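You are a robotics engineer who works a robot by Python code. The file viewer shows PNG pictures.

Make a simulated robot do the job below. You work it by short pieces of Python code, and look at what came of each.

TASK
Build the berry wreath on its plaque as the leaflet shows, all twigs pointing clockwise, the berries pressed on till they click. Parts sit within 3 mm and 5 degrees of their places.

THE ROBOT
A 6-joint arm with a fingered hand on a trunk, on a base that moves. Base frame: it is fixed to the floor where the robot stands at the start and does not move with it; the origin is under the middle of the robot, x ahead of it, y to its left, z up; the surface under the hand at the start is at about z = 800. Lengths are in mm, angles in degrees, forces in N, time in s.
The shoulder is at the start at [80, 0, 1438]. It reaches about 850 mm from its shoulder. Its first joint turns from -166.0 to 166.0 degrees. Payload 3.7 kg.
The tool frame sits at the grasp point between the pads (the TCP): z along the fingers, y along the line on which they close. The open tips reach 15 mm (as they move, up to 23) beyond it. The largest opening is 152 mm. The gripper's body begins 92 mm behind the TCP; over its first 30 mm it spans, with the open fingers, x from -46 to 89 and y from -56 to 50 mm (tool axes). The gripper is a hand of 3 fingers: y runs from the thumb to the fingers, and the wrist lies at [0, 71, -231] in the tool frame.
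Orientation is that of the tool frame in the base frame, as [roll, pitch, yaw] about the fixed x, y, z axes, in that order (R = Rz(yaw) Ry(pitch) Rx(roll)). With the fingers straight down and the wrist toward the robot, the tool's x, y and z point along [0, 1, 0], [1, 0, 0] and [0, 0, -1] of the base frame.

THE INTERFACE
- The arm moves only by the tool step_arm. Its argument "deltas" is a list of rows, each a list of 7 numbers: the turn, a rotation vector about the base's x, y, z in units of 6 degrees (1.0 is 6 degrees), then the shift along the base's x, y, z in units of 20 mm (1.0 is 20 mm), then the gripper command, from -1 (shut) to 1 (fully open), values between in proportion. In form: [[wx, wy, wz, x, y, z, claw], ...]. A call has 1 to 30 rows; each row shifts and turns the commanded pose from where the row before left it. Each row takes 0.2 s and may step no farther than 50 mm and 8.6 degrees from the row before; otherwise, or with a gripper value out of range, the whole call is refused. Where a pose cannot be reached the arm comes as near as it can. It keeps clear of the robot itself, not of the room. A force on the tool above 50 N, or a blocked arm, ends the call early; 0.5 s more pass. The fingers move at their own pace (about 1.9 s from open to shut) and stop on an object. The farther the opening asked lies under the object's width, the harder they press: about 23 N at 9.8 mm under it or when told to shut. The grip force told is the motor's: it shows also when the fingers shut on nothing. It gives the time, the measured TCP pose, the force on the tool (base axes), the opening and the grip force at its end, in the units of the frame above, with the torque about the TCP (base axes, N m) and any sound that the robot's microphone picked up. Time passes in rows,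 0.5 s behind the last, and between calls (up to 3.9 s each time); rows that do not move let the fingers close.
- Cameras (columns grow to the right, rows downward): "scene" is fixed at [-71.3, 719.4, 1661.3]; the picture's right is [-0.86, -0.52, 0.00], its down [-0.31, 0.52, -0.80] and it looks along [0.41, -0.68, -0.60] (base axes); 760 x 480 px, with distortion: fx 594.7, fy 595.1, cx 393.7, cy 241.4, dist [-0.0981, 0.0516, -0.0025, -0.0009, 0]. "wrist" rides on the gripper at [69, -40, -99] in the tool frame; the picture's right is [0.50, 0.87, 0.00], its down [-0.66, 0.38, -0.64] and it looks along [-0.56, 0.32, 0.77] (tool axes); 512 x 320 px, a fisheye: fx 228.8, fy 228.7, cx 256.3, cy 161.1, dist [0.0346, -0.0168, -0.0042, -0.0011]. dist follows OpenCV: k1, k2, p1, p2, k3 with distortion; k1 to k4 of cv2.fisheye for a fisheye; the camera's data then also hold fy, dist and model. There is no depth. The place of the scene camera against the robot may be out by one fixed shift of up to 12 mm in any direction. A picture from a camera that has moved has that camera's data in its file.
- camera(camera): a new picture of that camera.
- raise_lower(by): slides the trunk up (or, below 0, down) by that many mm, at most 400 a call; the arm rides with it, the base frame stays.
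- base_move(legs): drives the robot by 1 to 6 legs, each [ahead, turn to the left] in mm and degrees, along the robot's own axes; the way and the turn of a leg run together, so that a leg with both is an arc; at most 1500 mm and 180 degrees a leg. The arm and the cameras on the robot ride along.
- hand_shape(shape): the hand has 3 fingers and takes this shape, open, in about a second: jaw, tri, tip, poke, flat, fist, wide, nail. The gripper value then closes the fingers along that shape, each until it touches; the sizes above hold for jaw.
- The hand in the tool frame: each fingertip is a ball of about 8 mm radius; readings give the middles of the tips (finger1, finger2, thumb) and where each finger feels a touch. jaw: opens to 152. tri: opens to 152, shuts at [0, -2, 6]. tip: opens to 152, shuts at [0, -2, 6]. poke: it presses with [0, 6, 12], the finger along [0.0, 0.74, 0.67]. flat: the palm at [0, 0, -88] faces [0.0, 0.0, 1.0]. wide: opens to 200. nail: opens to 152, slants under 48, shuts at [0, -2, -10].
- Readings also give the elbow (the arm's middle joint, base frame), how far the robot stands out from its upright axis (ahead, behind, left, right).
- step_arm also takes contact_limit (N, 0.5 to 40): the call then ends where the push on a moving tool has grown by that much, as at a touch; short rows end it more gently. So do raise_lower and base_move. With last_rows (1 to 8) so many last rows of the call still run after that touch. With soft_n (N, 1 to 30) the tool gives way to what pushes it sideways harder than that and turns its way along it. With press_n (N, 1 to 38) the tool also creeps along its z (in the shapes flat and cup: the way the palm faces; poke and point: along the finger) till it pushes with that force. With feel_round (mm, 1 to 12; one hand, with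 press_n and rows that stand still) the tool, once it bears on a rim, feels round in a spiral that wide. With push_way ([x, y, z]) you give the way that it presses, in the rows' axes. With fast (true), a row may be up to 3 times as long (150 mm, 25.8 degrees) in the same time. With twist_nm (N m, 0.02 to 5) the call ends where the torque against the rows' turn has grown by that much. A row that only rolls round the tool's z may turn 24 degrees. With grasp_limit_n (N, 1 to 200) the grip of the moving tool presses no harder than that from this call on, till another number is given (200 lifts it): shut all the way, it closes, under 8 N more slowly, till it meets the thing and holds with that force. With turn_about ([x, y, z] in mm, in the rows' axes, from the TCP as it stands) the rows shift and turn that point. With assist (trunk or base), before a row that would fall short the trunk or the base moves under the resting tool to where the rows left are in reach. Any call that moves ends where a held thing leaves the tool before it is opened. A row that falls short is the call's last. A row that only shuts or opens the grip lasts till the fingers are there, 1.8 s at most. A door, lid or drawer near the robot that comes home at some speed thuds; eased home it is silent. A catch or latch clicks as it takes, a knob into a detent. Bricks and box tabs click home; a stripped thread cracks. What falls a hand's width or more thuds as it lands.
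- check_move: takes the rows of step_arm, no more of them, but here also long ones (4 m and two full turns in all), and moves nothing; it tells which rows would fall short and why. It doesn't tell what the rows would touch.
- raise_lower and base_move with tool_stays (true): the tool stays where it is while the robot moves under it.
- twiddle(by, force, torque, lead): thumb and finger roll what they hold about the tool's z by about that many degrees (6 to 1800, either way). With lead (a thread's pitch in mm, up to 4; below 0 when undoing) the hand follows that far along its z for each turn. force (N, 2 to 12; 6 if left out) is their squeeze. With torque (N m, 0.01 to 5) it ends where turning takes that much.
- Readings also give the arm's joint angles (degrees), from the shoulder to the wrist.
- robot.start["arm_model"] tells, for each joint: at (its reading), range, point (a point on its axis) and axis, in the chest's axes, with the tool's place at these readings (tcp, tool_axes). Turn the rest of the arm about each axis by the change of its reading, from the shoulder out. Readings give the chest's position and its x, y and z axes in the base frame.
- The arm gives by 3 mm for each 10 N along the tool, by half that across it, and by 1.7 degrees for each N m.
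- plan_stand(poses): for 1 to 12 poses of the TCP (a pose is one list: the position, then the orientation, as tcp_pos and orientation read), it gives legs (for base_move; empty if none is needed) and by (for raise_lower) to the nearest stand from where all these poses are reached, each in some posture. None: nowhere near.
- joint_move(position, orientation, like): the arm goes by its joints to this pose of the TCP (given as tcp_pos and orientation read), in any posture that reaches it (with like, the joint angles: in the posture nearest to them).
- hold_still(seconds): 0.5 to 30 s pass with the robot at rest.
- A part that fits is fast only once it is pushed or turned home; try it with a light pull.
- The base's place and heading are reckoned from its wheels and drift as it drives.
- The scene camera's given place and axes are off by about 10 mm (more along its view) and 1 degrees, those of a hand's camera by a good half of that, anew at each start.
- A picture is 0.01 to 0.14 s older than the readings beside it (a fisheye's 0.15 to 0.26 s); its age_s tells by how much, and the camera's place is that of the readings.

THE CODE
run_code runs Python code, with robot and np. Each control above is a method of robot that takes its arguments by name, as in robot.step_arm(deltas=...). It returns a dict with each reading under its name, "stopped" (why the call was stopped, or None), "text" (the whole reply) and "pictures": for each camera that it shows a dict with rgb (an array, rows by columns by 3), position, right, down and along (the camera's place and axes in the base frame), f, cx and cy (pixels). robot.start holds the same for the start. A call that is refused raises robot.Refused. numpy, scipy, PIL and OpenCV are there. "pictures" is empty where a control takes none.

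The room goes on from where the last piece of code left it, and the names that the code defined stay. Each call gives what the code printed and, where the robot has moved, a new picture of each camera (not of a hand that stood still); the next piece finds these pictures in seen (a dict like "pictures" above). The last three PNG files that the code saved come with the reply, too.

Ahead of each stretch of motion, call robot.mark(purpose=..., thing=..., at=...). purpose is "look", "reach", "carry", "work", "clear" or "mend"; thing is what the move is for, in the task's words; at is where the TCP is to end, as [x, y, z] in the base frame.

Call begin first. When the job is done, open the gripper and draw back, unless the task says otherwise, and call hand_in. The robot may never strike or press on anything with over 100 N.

Request:
begin()

```text
The code runs in /workdir/runs/start0.
time_s: 0.0
tcp_pos: [545.1, -250.5, 1078.9]
orientation: [179.9, 0.0, 90.0]
wrist_force: [-0.2, -0.2, 0.8]
moment: [0.02, 0.01, 0.0]
grip_width: 152.0
grasp_force: 0.0
shape: jaw
fingertips: [[72.8, 41.7, 6.2], [-73.1, 42.2, 6.2], [-0.6, -83.6, 6.5]]
joint angles: [25.1, 76.8, 0.0, 2.3, -17.5, -115.2, -27.4]
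elbow: [388.8, -144.5, 1394.2]
trunk travel left (down, up): [-798.0, 42.0]
robot x, y, heading: [0.4, 1.3, -0.0]
stands out: [675.0, 268.0, 304.0, 336.0]
chest position: [-0.8, -0.1, 1437.2]
chest axes: [[1.0, 0.0, 0.0], [0.0, 1.0, 0.0001], [0.0, -0.0001, 1.0]]
at 0 s; pictures: scene, wrist
```

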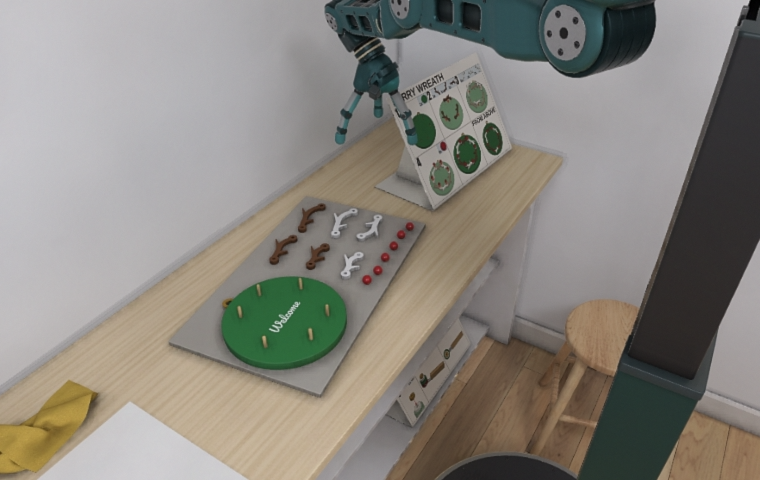

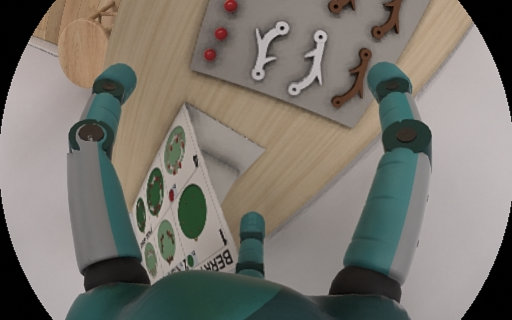

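```python
from PIL import Image
import cv2
print(robot.start.keys())
for k,v in robot.start['pictures'].items():
    print(k,{a:(b if a!='rgb' else b.shape) for a,b in v.items()})
print(robot.start['arm_model'])
sc=robot.start['pictures']['scene']['rgb']
def crop(img,x0,y0,x1,y1,s,name):
    im=Image.fromarray(img).crop((x0,y0,x1,y1)).resize((int((x1-x0)*s),int((y1-y0)*s)),Image.BICUBIC)
    im.save(name)
crop(sc,370,40,530,220,6,'leaf.png')
crop(sc,160,180,440,400,4,'tray.png')
crop(robot.start['pictures']['wrist']['rgb'],110,0,430,300,4,'w.png')
```

```text
dict_keys(['stopped', 'text', 'time_s', 'tcp_pos', 'orientation', 'wrist_force', 'moment', 'grip_width', 'grasp_force', 'shape', 'fingertips', 'joint angles', 'elbow', 'trunk travel left (down, up)', 'robot x, y, heading', 'stands out', 'chest position', 'chest axes', 'pictures', 'arm_model'])
scene {'position': array([ -71.3,  719.4, 1661.3]), 'right': array([-0.8563, -0.5165,  0.    ]), 'down': array([-0.3107,  0.515 , -0.7989]), 'along': array([ 0.4127, -0.6841, -0.6015]), 'f': 594.7, 'cx': 393.7, 'cy': 241.4, 'fy': 595.1, 'dist': array([-0.0981,  0.0516, -0.0025, -0.0009,  0.    ]), 'model': 'radial', 'age_s': 0.053, 'rgb': (480, 760, 3)}
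wrist {'position': array([ 505.2, -181.9, 1177.4]), 'right': array([8.666e-01, 4.990e-01, 4.000e-04]), 'down': array([ 0.3816, -0.6632,  0.6439]), 'along': array([ 0.3216, -0.5579, -0.765 ]), 'f': 228.8, 'cx': 256.3, 'cy': 161.1, 'fy': 228.7, 'dist': array([ 0.0346, -0.0168, -0.0042, -0.0011]), 'model': 'fisheye', 'age_s': 0.23, 'rgb': (320, 512, 3)}
{'at': [25.07, 76.78, 0.0, 2.29, -17.52, -115.17, -27.38], 'range': [[-164.0, 164.0], [-66.0, 124.0], [0.0, 0.0], [2.0, 147.0], [-164.0, 164.0], [-115.0, 55.0], [-172.0, 172.0]], 'point': [[79.9, 0.1, 98.3], [79.9, 0.1, 0.1], [170.2, -42.1, -23.3], [388.1, -144.0, -43.8], [456.6, -176.1, -94.1], [614.9, -250.1, -127.9], [569.9, -250.2, -181.5]], 'axis': [[0.0, -0.0001, -1.0], [-0.4237, -0.9058, 0.0001], [0.0, 0.0, 0.0], [-0.4237, -0.9058, 0.0001], [0.8894, -0.4161, -0.1895], [-0.3524, -0.8879, 0.2956], [-0.6418, -0.0006, -0.7668]], 'slides': [False, False, False, False, False, False, False], 'tcp': [544.5, -250.3, -358.5], 'tool_axes': [[-0.0003, 1.0, -0.0005], [1.0, 0.0003, 0.0012], [0.0012, -0.0005, -1.0]]}
at 0 s; pictures: leaf.png, tray.png, w.png
```

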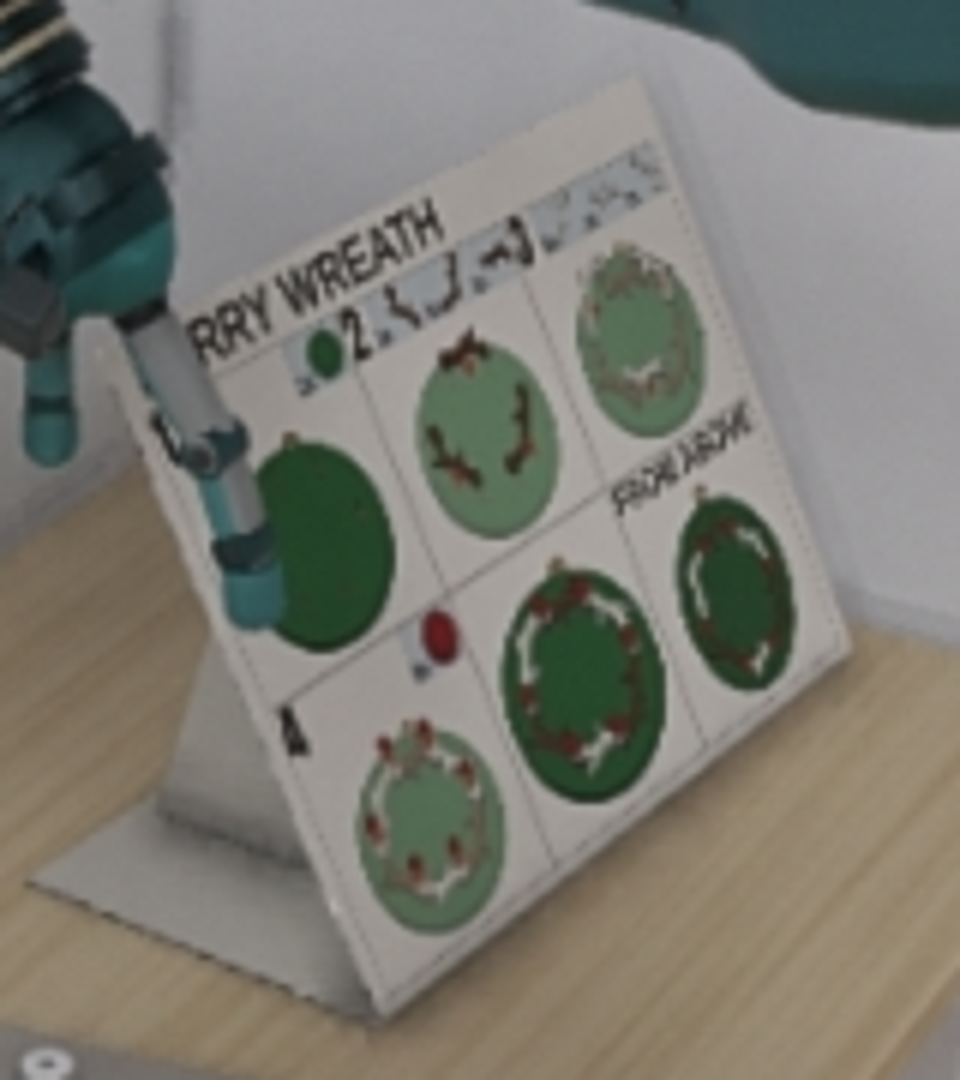

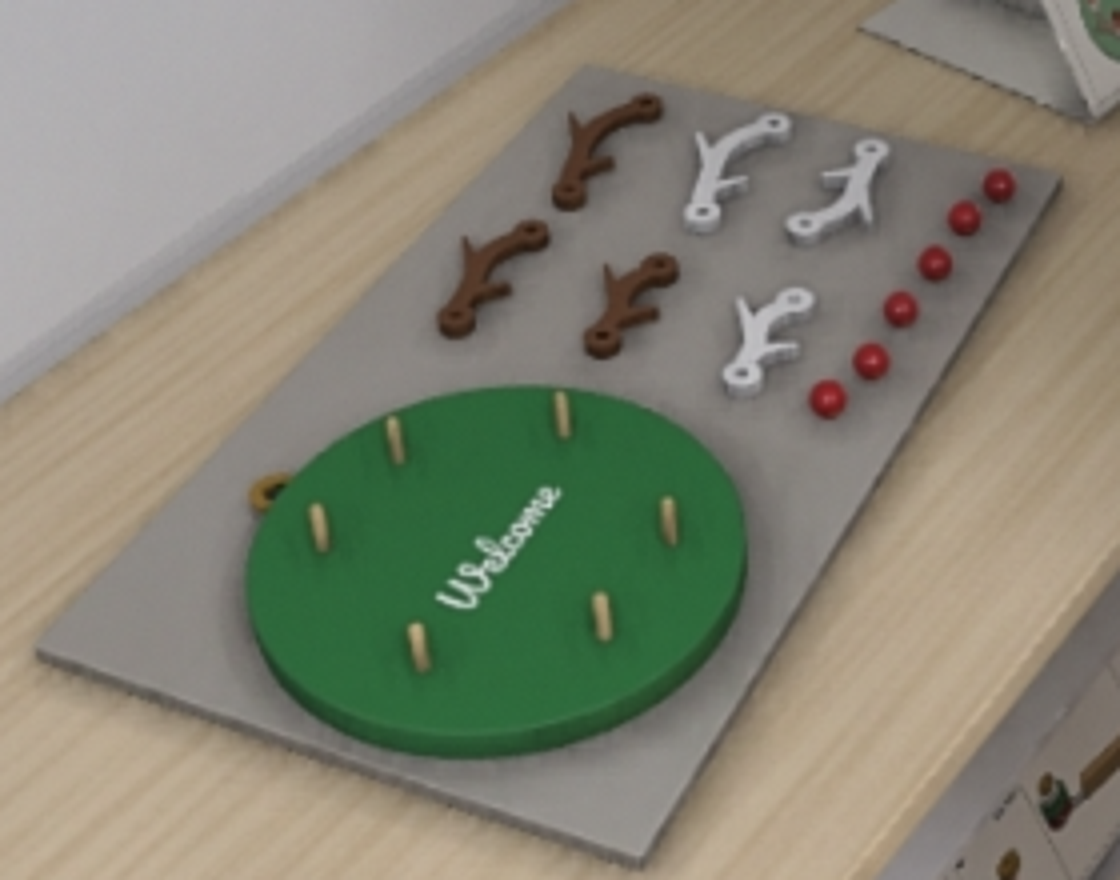

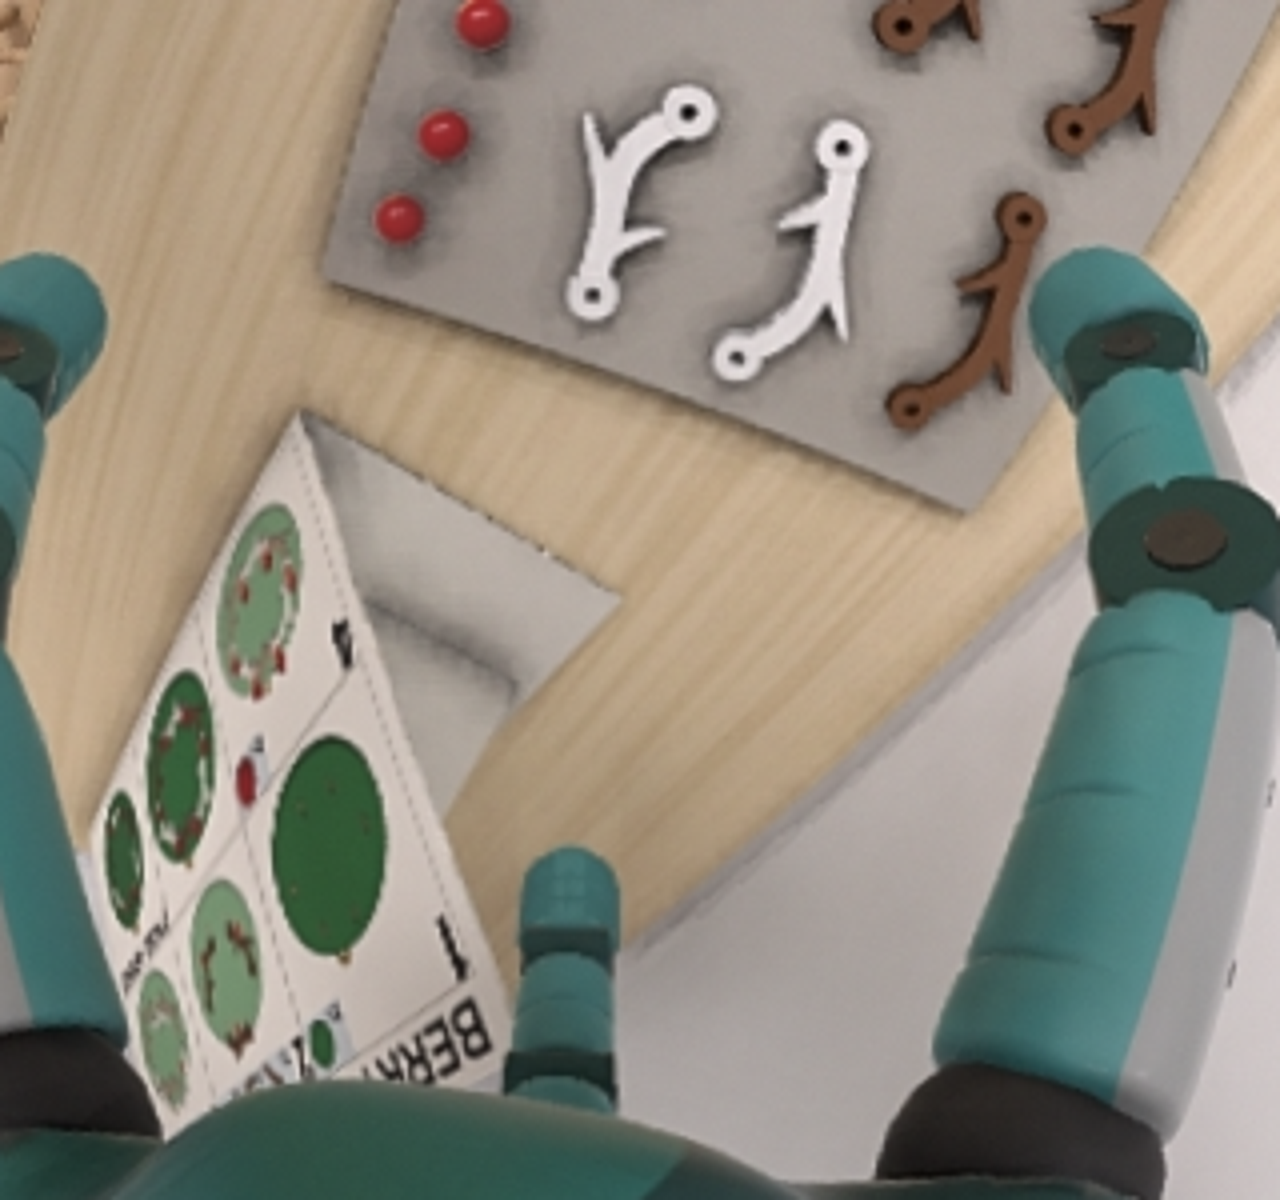

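```python
from scipy.spatial.transform import Rotation as Rot
from scipy.optimize import least_squares
def camR(c):
    R=np.array([c['right'],c['down'],c['along']],float)
    u,s,vt=np.linalg.svd(R); return u@vt
def proj(c,P):
    P=np.atleast_2d(np.asarray(P,float))
    q=(P-c['position'])@camR(c).T
    d=c['dist']
    if c['model']=='fisheye':
        r=np.hypot(q[:,0],q[:,1])+1e-12; th=np.arctan2(r,q[:,2])
        td=th*(1+d[0]*th**2+d[1]*th**4+d[2]*th**6+d[3]*th**8)
        x=q[:,0]/r*td; y=q[:,1]/r*td
    else:
        a=q[:,0]/q[:,2]; b=q[:,1]/q[:,2]; r2=a*a+b*b
        k=1+d[0]*r2+d[1]*r2**2+d[4]*r2**3
        x=a*k+2*d[2]*a*b+d[3]*(r2+2*a*a); y=b*k+d[2]*(r2+2*b*b)+2*d[3]*a*b
    return np.stack([c['f']*x+c['cx'],c['fy']*y+c['cy']],1)
def ray(c,uv):
    uv=np.atleast_2d(np.asarray(uv,float))
    K=np.array([[c['f'],0,c['cx']],[0,c['fy'],c['cy']],[0,0,1]])
    if c['model']=='fisheye':
        x=(uv[:,0]-c['cx'])/c['f']; y=(uv[:,1]-c['cy'])/c['fy']; td=np.hypot(x,y)+1e-12
        th=td.copy(); d=c['dist']
        for i in range(20):
            th=td/(1+d[0]*th**2+d[1]*th**4+d[2]*th**6+d[3]*th**8)
        v=np.stack([x/td*np.sin(th),y/td*np.sin(th),np.cos(th)],1)
    else:
        p=cv2.undistortPointsIter(uv.reshape(-1,1,2),K,np.array(c['dist']),None,None,(3,50,1e-10)).reshape(-1,2)
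        v=np.c_[p,np.ones(len(p))]; v/=np.linalg.norm(v,axis=1)[:,None]
    return v@camR(c)
def onz(c,uv,z):
    v=ray(c,uv); t=(z-c['position'][2])/v[:,2]
    return c['position']+v*t[:,None]
def ortho(c,x0,x1,y0,y1,z,s,img=None):
    # picture: up=+x, left=+y
    img=c['rgb'] if img is None else img
    xs=x1-(np.arange(int((x1-x0)*s))+.5)/s; ys=y1-(np.arange(int((y1-y0)*s))+.5)/s
    X,Y=np.meshgrid(xs,ys,indexing='ij')
    uv=proj(c,np.c_[X.ravel(),Y.ravel(),np.full(X.size,z)]).reshape(X.shape+(2,)).astype(np.float32)
    return cv2.remap(img,uv[...,0],uv[...,1],cv2.INTER_CUBIC)
def grid(im,x0,x1,y0,y1,s,step=20):
    im=np.ascontiguousarray(np.clip(im,0,255).astype(np.uint8)); ov=im.copy()
    for x in range(int(np.ceil(x0/step))*step,int(x1)+1,step):
        r=int((x1-x)*s); cv2.line(ov,(0,r),(im.shape[1],r),(0,0,255),1); cv2.putText(im,str(x),(2,r-2),0,.4,(255,255,0),1);cv2.putText(ov,str(x),(2,r-2),0,.4,(255,255,0),1)
    for y in range(int(np.ceil(y0/step))*step,int(y1)+1,step):
        r=int((y1-y)*s); cv2.line(ov,(r,0),(r,im.shape[0]),(0,0,255),1); cv2.putText(im,str(y),(r+2,12),0,.4,(255,255,0),1);cv2.putText(ov,str(y),(r+2,12),0,.4,(255,255,0),1)
    return cv2.addWeighted(im,.75,ov,.25,0)
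def save(im,n): Image.fromarray(np.clip(im,0,255).astype(np.uint8)).save(n)
def avg(cam,n=6):
    L=[robot.camera(camera=cam)['pictures'][cam] for i in range(n)]
    c=dict(L[-1]); c['rgb']=np.mean([l['rgb'].astype(np.float32) for l in L],0).astype(np.float32)
    return c
S0=avg('scene',10); W0=avg('wrist',10)
print(np.abs(S0['rgb']-sc).mean())
# leaflet corners in scene
src=np.float32([[370+100/6,40+345/6],[370+637/6,40+75/6],[370+852/6,40+655/6],[370+385/6,40+1015/6]])-0.5
H=cv2.getPerspectiveTransform(np.float32([[0,0],[1200,0],[1200,900],[0,900]]),src)
save(cv2.warpPerspective(S0['rgb'],H,(1200,900),flags=cv2.INTER_LANCZOS4|cv2.WARP_INVERSE_MAP)*1.3,'leaf.png')
save(grid(ortho(S0,400,780,-300,320,805,2),400,780,-300,320,2),'o1.png')
save(grid(ortho(W0,400,780,-300,100,805,3),400,780,-300,100,3),'o2.png')
```

```text
0.6397372
at 0 s; pictures: leaf.png, o1.png, o2.png
```

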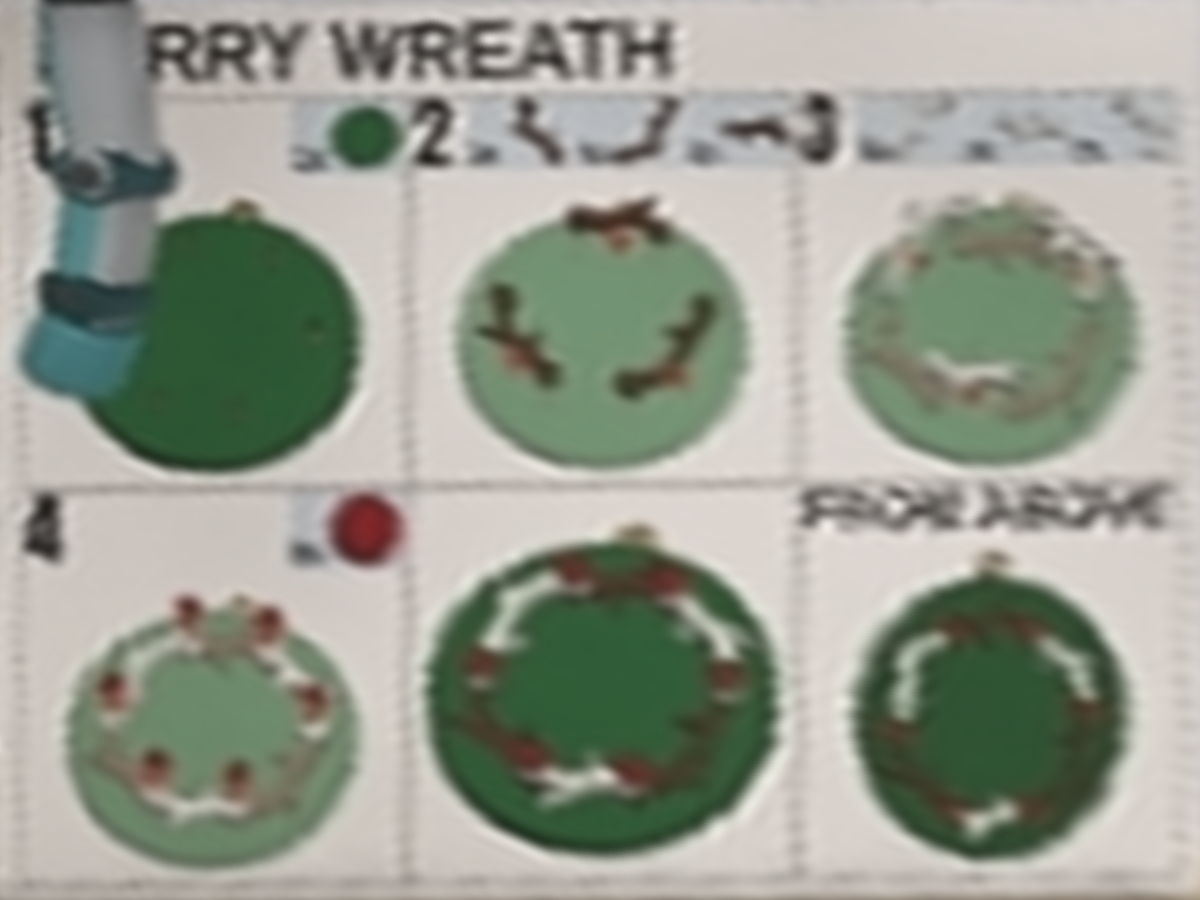

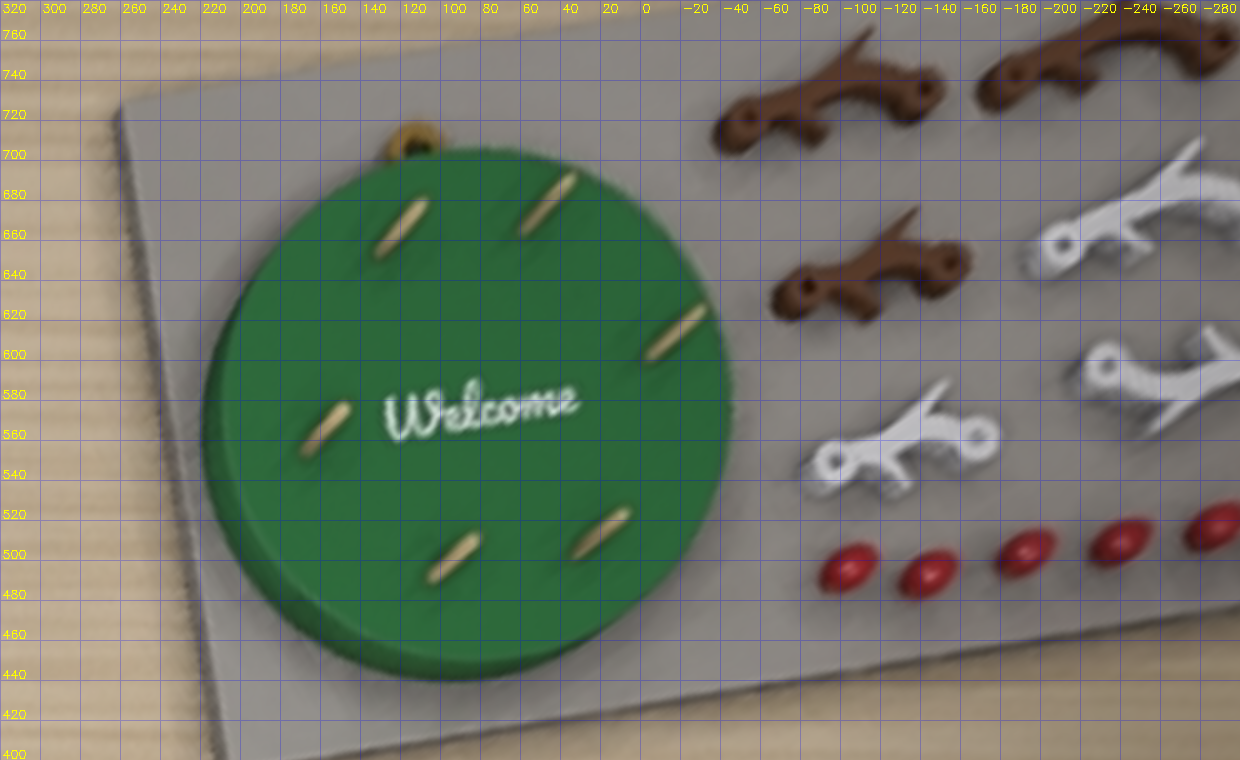

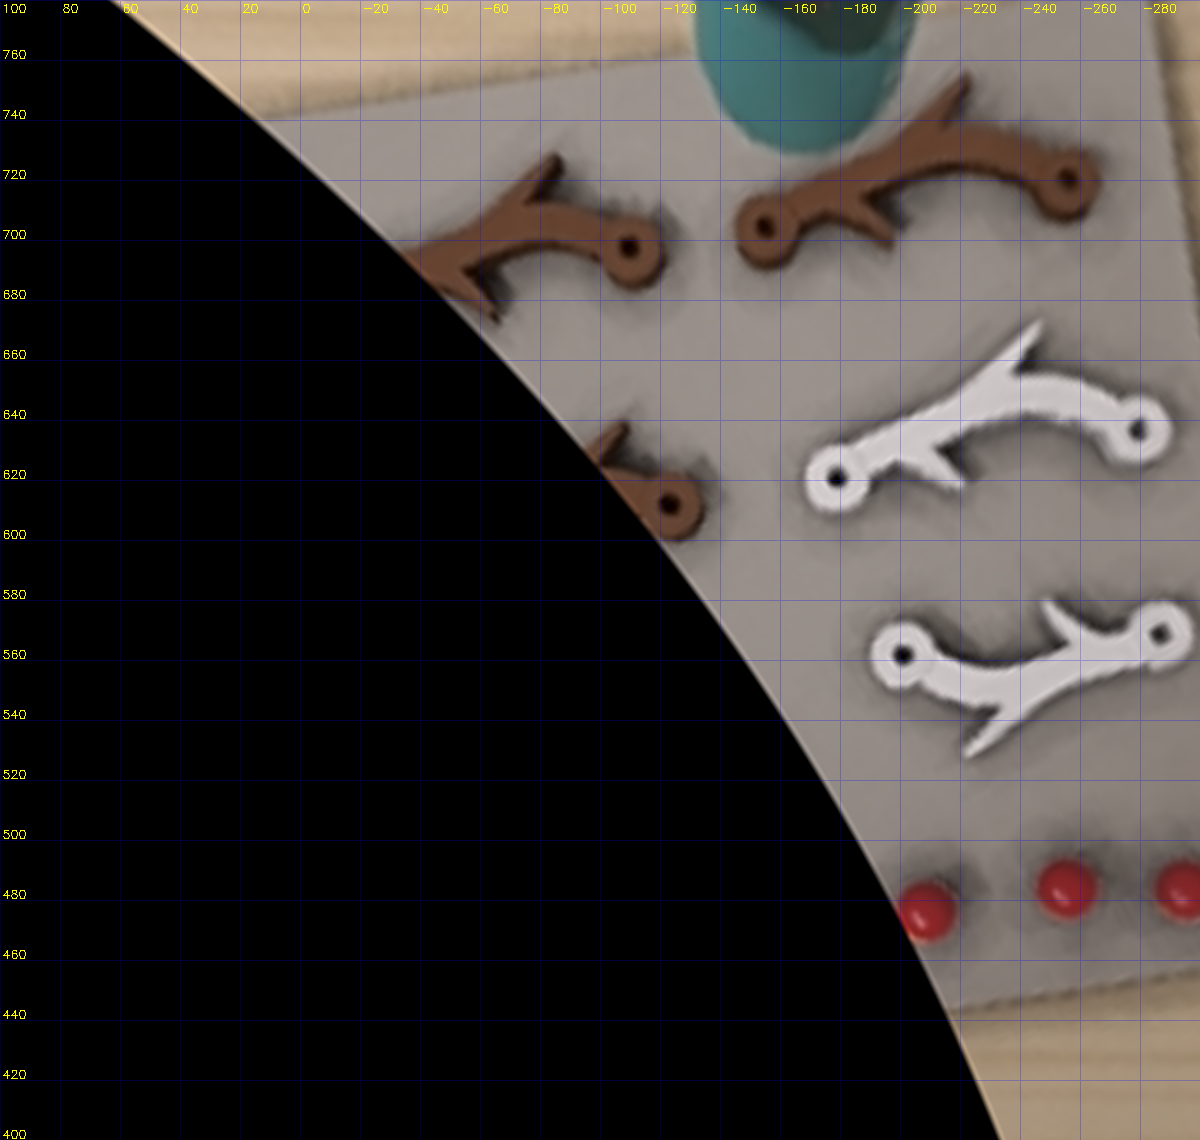

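```python
AM=robot.start['arm_model']
q0=np.array(AM['at']); JP=np.array(AM['point']); JA=np.array(AM['axis']); JR=np.array(AM['range'])
T0=np.array(AM['tcp']); R0=np.array(AM['tool_axes']).T
act=[0,1,3,4,5,6]
def fk(q,pts=False):
    R=np.eye(3); t=np.zeros(3); P=[];A=[]
    for i in act:
        a=JA[i]/np.linalg.norm(JA[i])
        P.append(R@JP[i]+t); A.append(R@a)
        Ri=Rot.from_rotvec(a*np.radians(q[i]-q0[i])).as_matrix()
        t=t+R@(JP[i]-Ri@JP[i]); R=R@Ri
    if pts: return R@T0+t,R@R0,np.array(P),np.array(A)
    return R@T0+t,R@R0
def Rtool(yaw): return Rot.from_euler('xyz',[180,0,yaw],degrees=True).as_matrix()
def ik(p,R,qs,n=60):
    q=np.array(qs,float)
    for it in range(n):
        t,Rc,P,A=fk(q,True)
        e=np.r_[p-t,200*Rot.from_matrix(R@Rc.T).as_rotvec()]
        if np.linalg.norm(e)<.05: break
        J=np.r_[np.cross(A,t-P).T,200*A.T]
        dq=np.degrees(J.T@np.linalg.solve(J@J.T+25*np.eye(6),e))
        m=np.abs(dq).max()
        if m>20: dq*=20/m
        q[act]+=dq; q=np.clip(q,JR[:,0],JR[:,1])
    return q,np.linalg.norm(e)
print(np.round(onz(S0,[[310,479],[400,372],[480,270],[562,157],[0,392],[200,255],[390,118]],800)))
print(np.round(onz(S0,[[168,343],[320,395],[425,225],[306,196]],800)))
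print(np.round(onz(S0,[[433,210],[512,150],[375,187]],800)))
save(grid(ortho(S0,100,1000,-900,700,800,.8),100,1000,-900,700,.8,100),'o1.png')
for yaw in range(-180,181,30):
    r=robot.plan_stand(poses=[[600,0,830,180,0,yaw]])
    print(yaw,r['text'])
```

```text
[[ 309.  347.  800.]
 [ 299.   82.  800.]
 [ 296. -269.  800.]
 [ 304. -881.  800.]
 [ 903.  515.  800.]
 [ 883.   22.  800.]
 [ 883. -839.  800.]]
[[ 730.  260.  800.]
 [ 395.  203.  800.]
 [ 488. -359.  800.]
 [ 826. -312.  800.]]
[[ 502. -429.  800.]
 [ 450. -842.  800.]
 [ 691. -446.  800.]]
-180 legs: [[0.0, 45.0], [106.1, 0.0], [0.0, -45.0]]
by: -200.0
-150 legs: [[75.0, 0.0]]
by: -200.0
-120 legs: [[75.0, 0.0]]
by: -100.0
-90 legs: [[0.0, 45.0], [106.1, 0.0], [0.0, -45.0]]
by: -100.0
-60 legs: [[75.0, 0.0]]
by: -100.0
-30 legs: [[75.0, 0.0]]
by: -200.0
0 legs: [[0.0, -45.0], [106.1, 0.0], [0.0, 45.0]]
by: -200.0
30 legs: [[0.0, -45.0], [106.1, 0.0], [0.0, 45.0]]
by: -100.0
60 legs: None
by: None
90 legs: None
by: None
120 legs: None
by: None
150 legs: [[0.0, 45.0], [106.1, 0.0], [0.0, -45.0]]
by: -100.0
180 legs: [[0.0, 45.0], [106.1, 0.0], [0.0, -45.0]]
by: -200.0
at 0 s; pictures: scene, wrist, o1.png
```

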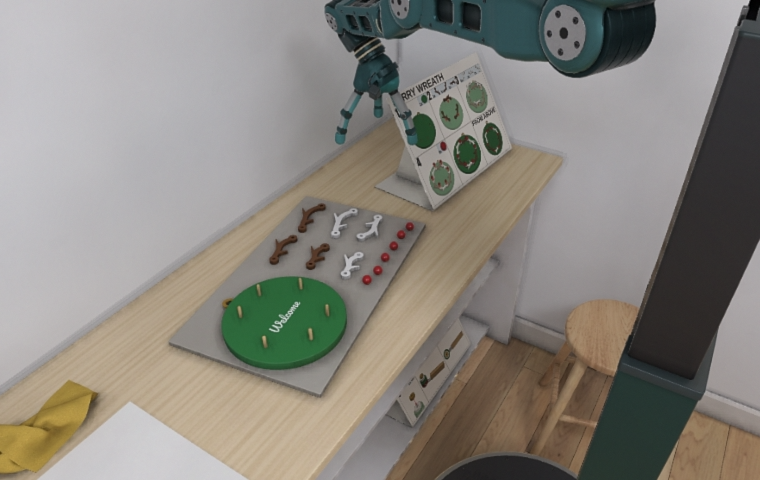

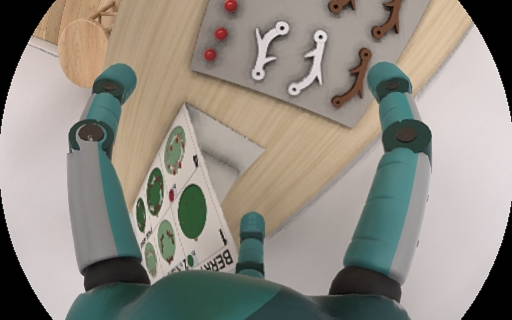

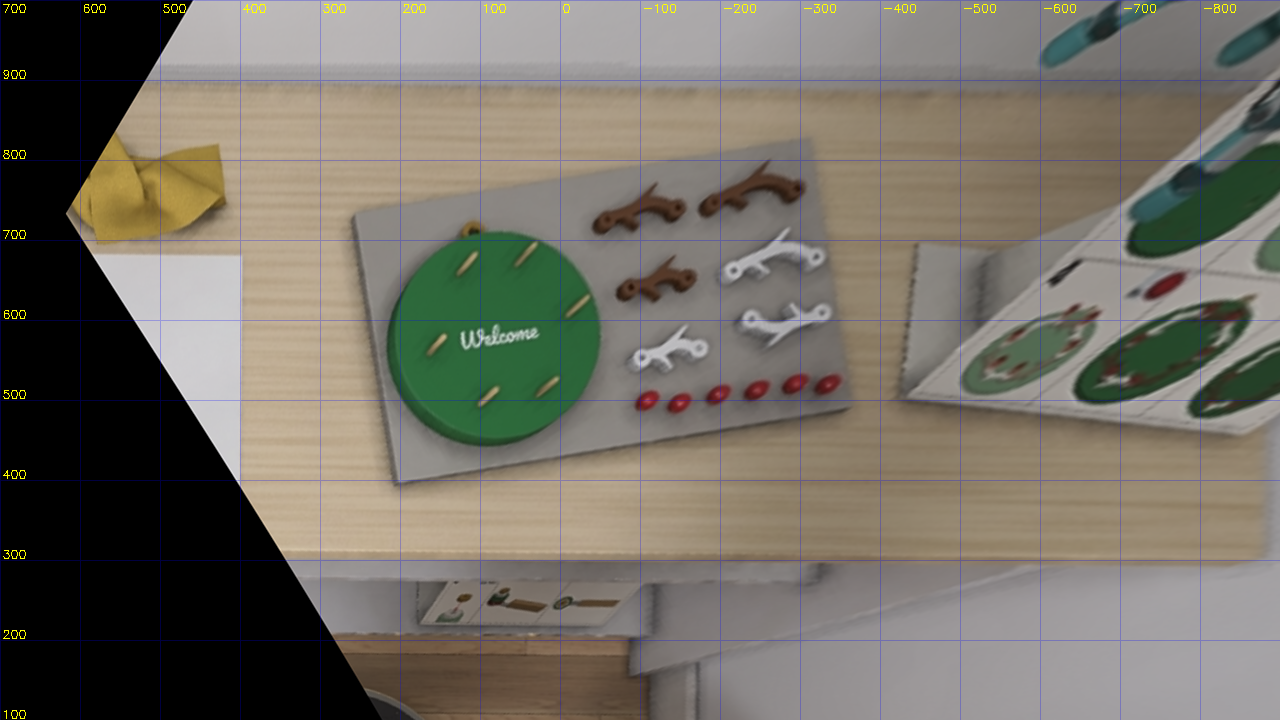

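```python
print('floor pts',np.round(onz(S0,[[510,345],[490,336],[400,455],[384,479]],0)))
for z in (200,250,300,350,400): print(z,np.round(onz(S0,[[435,478],[470,458],[510,453],[550,460],[580,478]],z))[:,:2].tolist(), np.round(onz(S0,[[487,330],[400,452]],z))[:,:2].tolist())
crop(sc,340,200,760,480,3,'tray.png')
rng=np.random.default_rng(0)
def ikall(p,R,n=12):
    out=[]
    for k in range(n):
        qs=JR[:,0]+rng.random(7)*(JR[:,1]-JR[:,0]); qs[0]=rng.uniform(-40,40)
        q,e=ik(p,R,qs)
        if e<.5 and not any(np.abs(q-o).max()<3 for o in out): out.append(q)
    return out
for yaw in (-210,-180,-135,-90,-45,0,30):
    print(yaw,[np.round(q).tolist() for q in ikall(np.array([580,0,830-1237.]),Rtool(yaw))])
```

```text
floor pts [[ 353. -838.    0.]
 [ 438. -843.    0.]
 [ 469. -215.    0.]
 [ 468. -117.    0.]]
200 [[286.0, -90.0], [231.0, -194.0], [141.0, -265.0], [35.0, -301.0], [-55.0, -288.0]] [[397.0, -676.0], [409.0, -111.0]]
250 [[274.0, -62.0], [221.0, -163.0], [134.0, -232.0], [32.0, -266.0], [-56.0, -254.0]] [[381.0, -628.0], [392.0, -82.0]]
300 [[262.0, -34.0], [211.0, -131.0], [127.0, -198.0], [28.0, -231.0], [-56.0, -219.0]] [[365.0, -580.0], [376.0, -54.0]]
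350 [[249.0, -7.0], [200.0, -100.0], [119.0, -164.0], [25.0, -196.0], [-57.0, -185.0]] [[349.0, -532.0], [359.0, -26.0]]
400 [[237.0, 21.0], [190.0, -69.0], [112.0, -131.0], [21.0, -161.0], [-57.0, -150.0]] [[333.0, -485.0], [343.0, 3.0]]
-210 []
-180 [[-8.0, 40.0, 0.0, 70.0, -43.0, -111.0, -98.0]]
-135 []
-90 []
-45 [[6.0, 31.0, 0.0, 88.0, 30.0, -91.0, 137.0]]
0 [[8.0, 40.0, 0.0, 70.0, 43.0, -111.0, 98.0]]
30 []
at 0 s; pictures: tray.png
```

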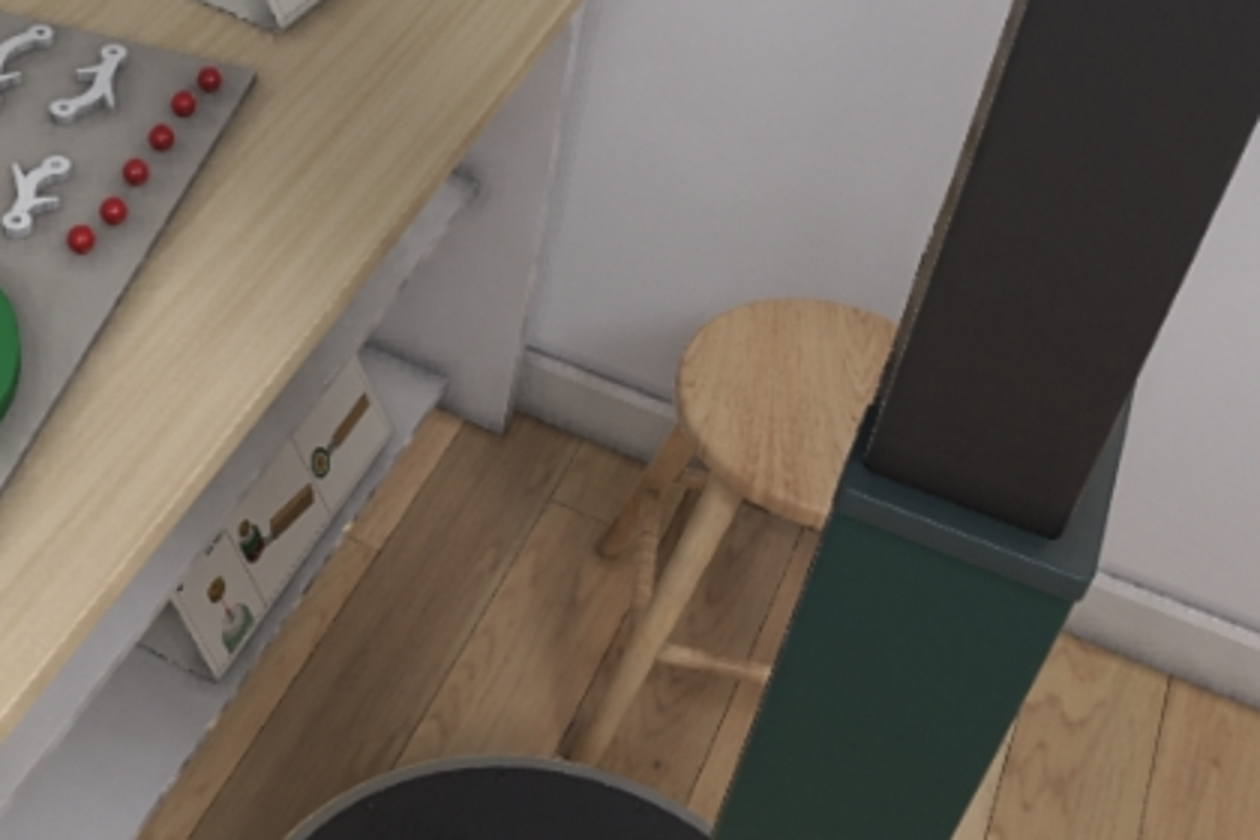

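```python
def ikv(p,yaw,chest=(0,0,1437.2),seed=None):
    pc=np.array(p,float)-np.array(chest)
    az=np.degrees(np.arctan2(pc[1],pc[0]-80))
    rel=(yaw-az-90+180)%360-180
    qs=[-az,45,0,65,-30*np.sin(np.radians(rel)),-100,-rel] if seed is None else seed
    return ik(pc,Rtool(yaw),np.clip(qs,JR[:,0],JR[:,1]))
rels=list(range(90,-91,-10))
print('rel yaw      ',' '.join('%4d'%r for r in rels))
for cz in (1437,1387,1337,1287,1237,1187):
    for r in (400,450,500,550,600,650,700):
        row=[]
        for y in rels:
            q,e=ikv([80+r,0,830],y,(0,0,cz))
            row.append('%4d'%q[5] if e<.5 else '   .')
        print(cz,'r',r,'  ',' '.join(row))
    print()
```

```text
rel yaw         90   80   70   60   50   40   30   20   10    0  -10  -20  -30  -40  -50  -60  -70  -80  -90
1437 r 400    -106 -106 -107 -107 -106 -104 -102  -99  -95  -90  -85  -79  -74  -68  -62  -57  -52  -49    .
1437 r 450       .    .    .    .    .    .    .    .  -84  -82  -78  -74  -69  -63  -58  -53  -49  -46    .
1437 r 500       .    .    .    .    .    .    .    .    .    .    .    .  -58  -55  -51  -46  -42  -40    .
1437 r 550       .    .    .    .    .    .    .    .    .    .    .    .    .    .    .    .    .    .    .
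1437 r 600       .    .    .    .    .    .    .    .    .    .    .    .    .    .    .    .    .    .    .
1437 r 650       .    .    .    .    .    .    .    .    .    .    .    .    .    .    .    .    .    .    .
1437 r 700       .    .    .    .    .    .    .    .    .    .    .    .    .    .    .    .    .    .    .

1387 r 400       .    .    .    .    .    . -113 -109 -104  -99  -94  -88  -83  -77  -71  -67  -63  -60    .
1387 r 450       .    .    . -101 -106 -106 -104 -102  -98  -94  -89  -84  -78  -73  -68  -63  -60  -57    .
1387 r 500       .    .    .    .    .    .    .    .    .  -82  -80  -76  -72  -67  -62  -58  -54  -52    .
1387 r 550       .    .    .    .    .    .    .    .    .    .    .    .    .  -54  -52  -48  -45  -43    .
1387 r 600       .    .    .    .    .    .    .    .    .    .    .    .    .    .    .    .    .    .    .
1387 r 650       .    .    .    .    .    .    .    .    .    .    .    .    .    .    .    .    .    .    .
1387 r 700       .    .    .    .    .    .    .    .    .    .    .    .    .    .    .    .    .    .    .

1337 r 400       .    .    .    .    .    .    .    . -113 -107 -102  -96  -91  -86  -81  -76  -73  -71    .
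1337 r 450       .    .    .    .    .    .    . -112 -107 -102  -97  -92  -87  -82  -77  -73  -70  -68    .
1337 r 500       .    .    .    .    .    .  -99 -100  -98  -95  -91  -86  -81  -76  -72  -68  -65  -63    .
1337 r 550       .    .    .    .    .    .    .    .    .    .    .  -75  -72  -68  -64  -61  -58  -56    .
1337 r 600       .    .    .    .    .    .    .    .    .    .    .    .    .    .    .  -42  -43  -42    .
1337 r 650       .    .    .    .    .    .    .    .    .    .    .    .    .    .    .    .    .    .    .
1337 r 700       .    .    .    .    .    .    .    .    .    .    .    .    .    .    .    .    .    .    .

1287 r 400       .    .    .    .    .    .    .    .    .    . -110 -104  -99  -94  -90  -86  -83  -81    .
1287 r 450       .    .    .    .    .    .    .    .    . -110 -105 -100  -95  -90  -86  -82  -80  -78    .
1287 r 500       .    .    . -114    .    . -114 -111 -108 -103  -99  -94  -89  -85  -81  -77  -75  -73    .
1287 r 550       .    .    .    .    .    .    .    .    .  -91  -89  -86  -82  -77  -74  -70  -68  -66    .
1287 r 600       .    .    .    .    .    .    .    .    .    .    .    .    .  -64  -62  -59  -57  -56    .
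1287 r 650       .    .    .    .    .    .    .    .    .    .    .    .    .    .    .    .    .    .    .
1287 r 700       .    .    .    .    .    .    .    .    .    .    .    .    .    .    .    .    .    .    .

1237 r 400       .    .    .    .    .    .    .    .    .    .    . -112 -107 -103  -99  -96  -93  -92    .
1237 r 450       .    .    .    .    .    .    .    .    .    . -112 -107 -102  -98  -95  -91  -89  -88    .
1237 r 500       .    .    .    .    .    .    .    .    . -110 -106 -101  -97  -93  -89  -86  -84  -82    .
1237 r 550       .    .    .    .    .    .    . -104 -104 -101  -97  -93  -89  -86  -82  -79  -77  -75    .
1237 r 600       .    .    .    .    .    .    .    .    .    .    .  -77  -77  -75  -72  -69  -67  -66    .
1237 r 650       .    .    .    .    .    .    .    .    .    .    .    .    .    .    .    .    .  -43    .
1237 r 700       .    .    .    .    .    .    .    .    .    .    .    .    .    .    .    .    .    .    .

1187 r 400       .    .    .    .    .    .    .    .    .    .    .    . -114 -111 -108 -105 -103    .    .
1187 r 450       .    .    .    .    .    .    .    .    .    .    . -114 -109 -106 -103 -100  -98  -97    .
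1187 r 500       .    .    .    .    .    .    .    .    .    . -112 -108 -104 -100  -97  -94  -92  -91    .
1187 r 550       .    .    .    .    .    .    . -114 -111 -108 -104 -100  -96  -93  -90  -87  -85  -84    .
1187 r 600       .    .    .    .    .    .    .    .    .    .  -88  -88  -86  -83  -80  -77  -76  -74    .
1187 r 650       .    .    .    .    .    .    .    .    .    .    .    .    .    .    .  -60  -60  -59    .
1187 r 700       .    .    .    .    .    .    .    .    .    .    .    .    .    .    .    .    .    .    .
at 0 s; pictures: none, as the robot has not moved
```

```python
def big(img,x0,y0,x1,y1,s,name=None,step=10,gain=1):
    M=np.array([[1/s,0,x0+.5/s-.5],[0,1/s,y0+.5/s-.5]])
    im=cv2.warpAffine(np.asarray(img,np.float32),M,(int((x1-x0)*s),int((y1-y0)*s)),flags=cv2.INTER_CUBIC|cv2.WARP_INVERSE_MAP)*gain
    im=np.ascontiguousarray(np.clip(im,0,255).astype(np.uint8))
    if step:
        for x in range(int(np.ceil(x0/step))*step,x1,step):
            c=int((x-x0+.5)*s); cv2.line(im,(c,0),(c,8),(255,255,0),1); cv2.putText(im,str(x),(c-10,20),0,.4,(255,255,0),1)
        for y in range(int(np.ceil(y0/step))*step,y1,step):
            c=int((y-y0+.5)*s); cv2.line(im,(0,c),(8,c),(255,255,0),1); cv2.putText(im,str(y),(10,c+4),0,.4,(255,255,0),1)
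    if name: save(im,name)
    return im
big(S0['rgb'],260,80,430,290,6,'a.png')
big(W0['rgb'],180,0,420,140,6,'b.png')
big(S0['rgb'],210,265,360,375,8,'c.png')
```

```text
at 0 s; pictures: a.png, b.png, c.png
```

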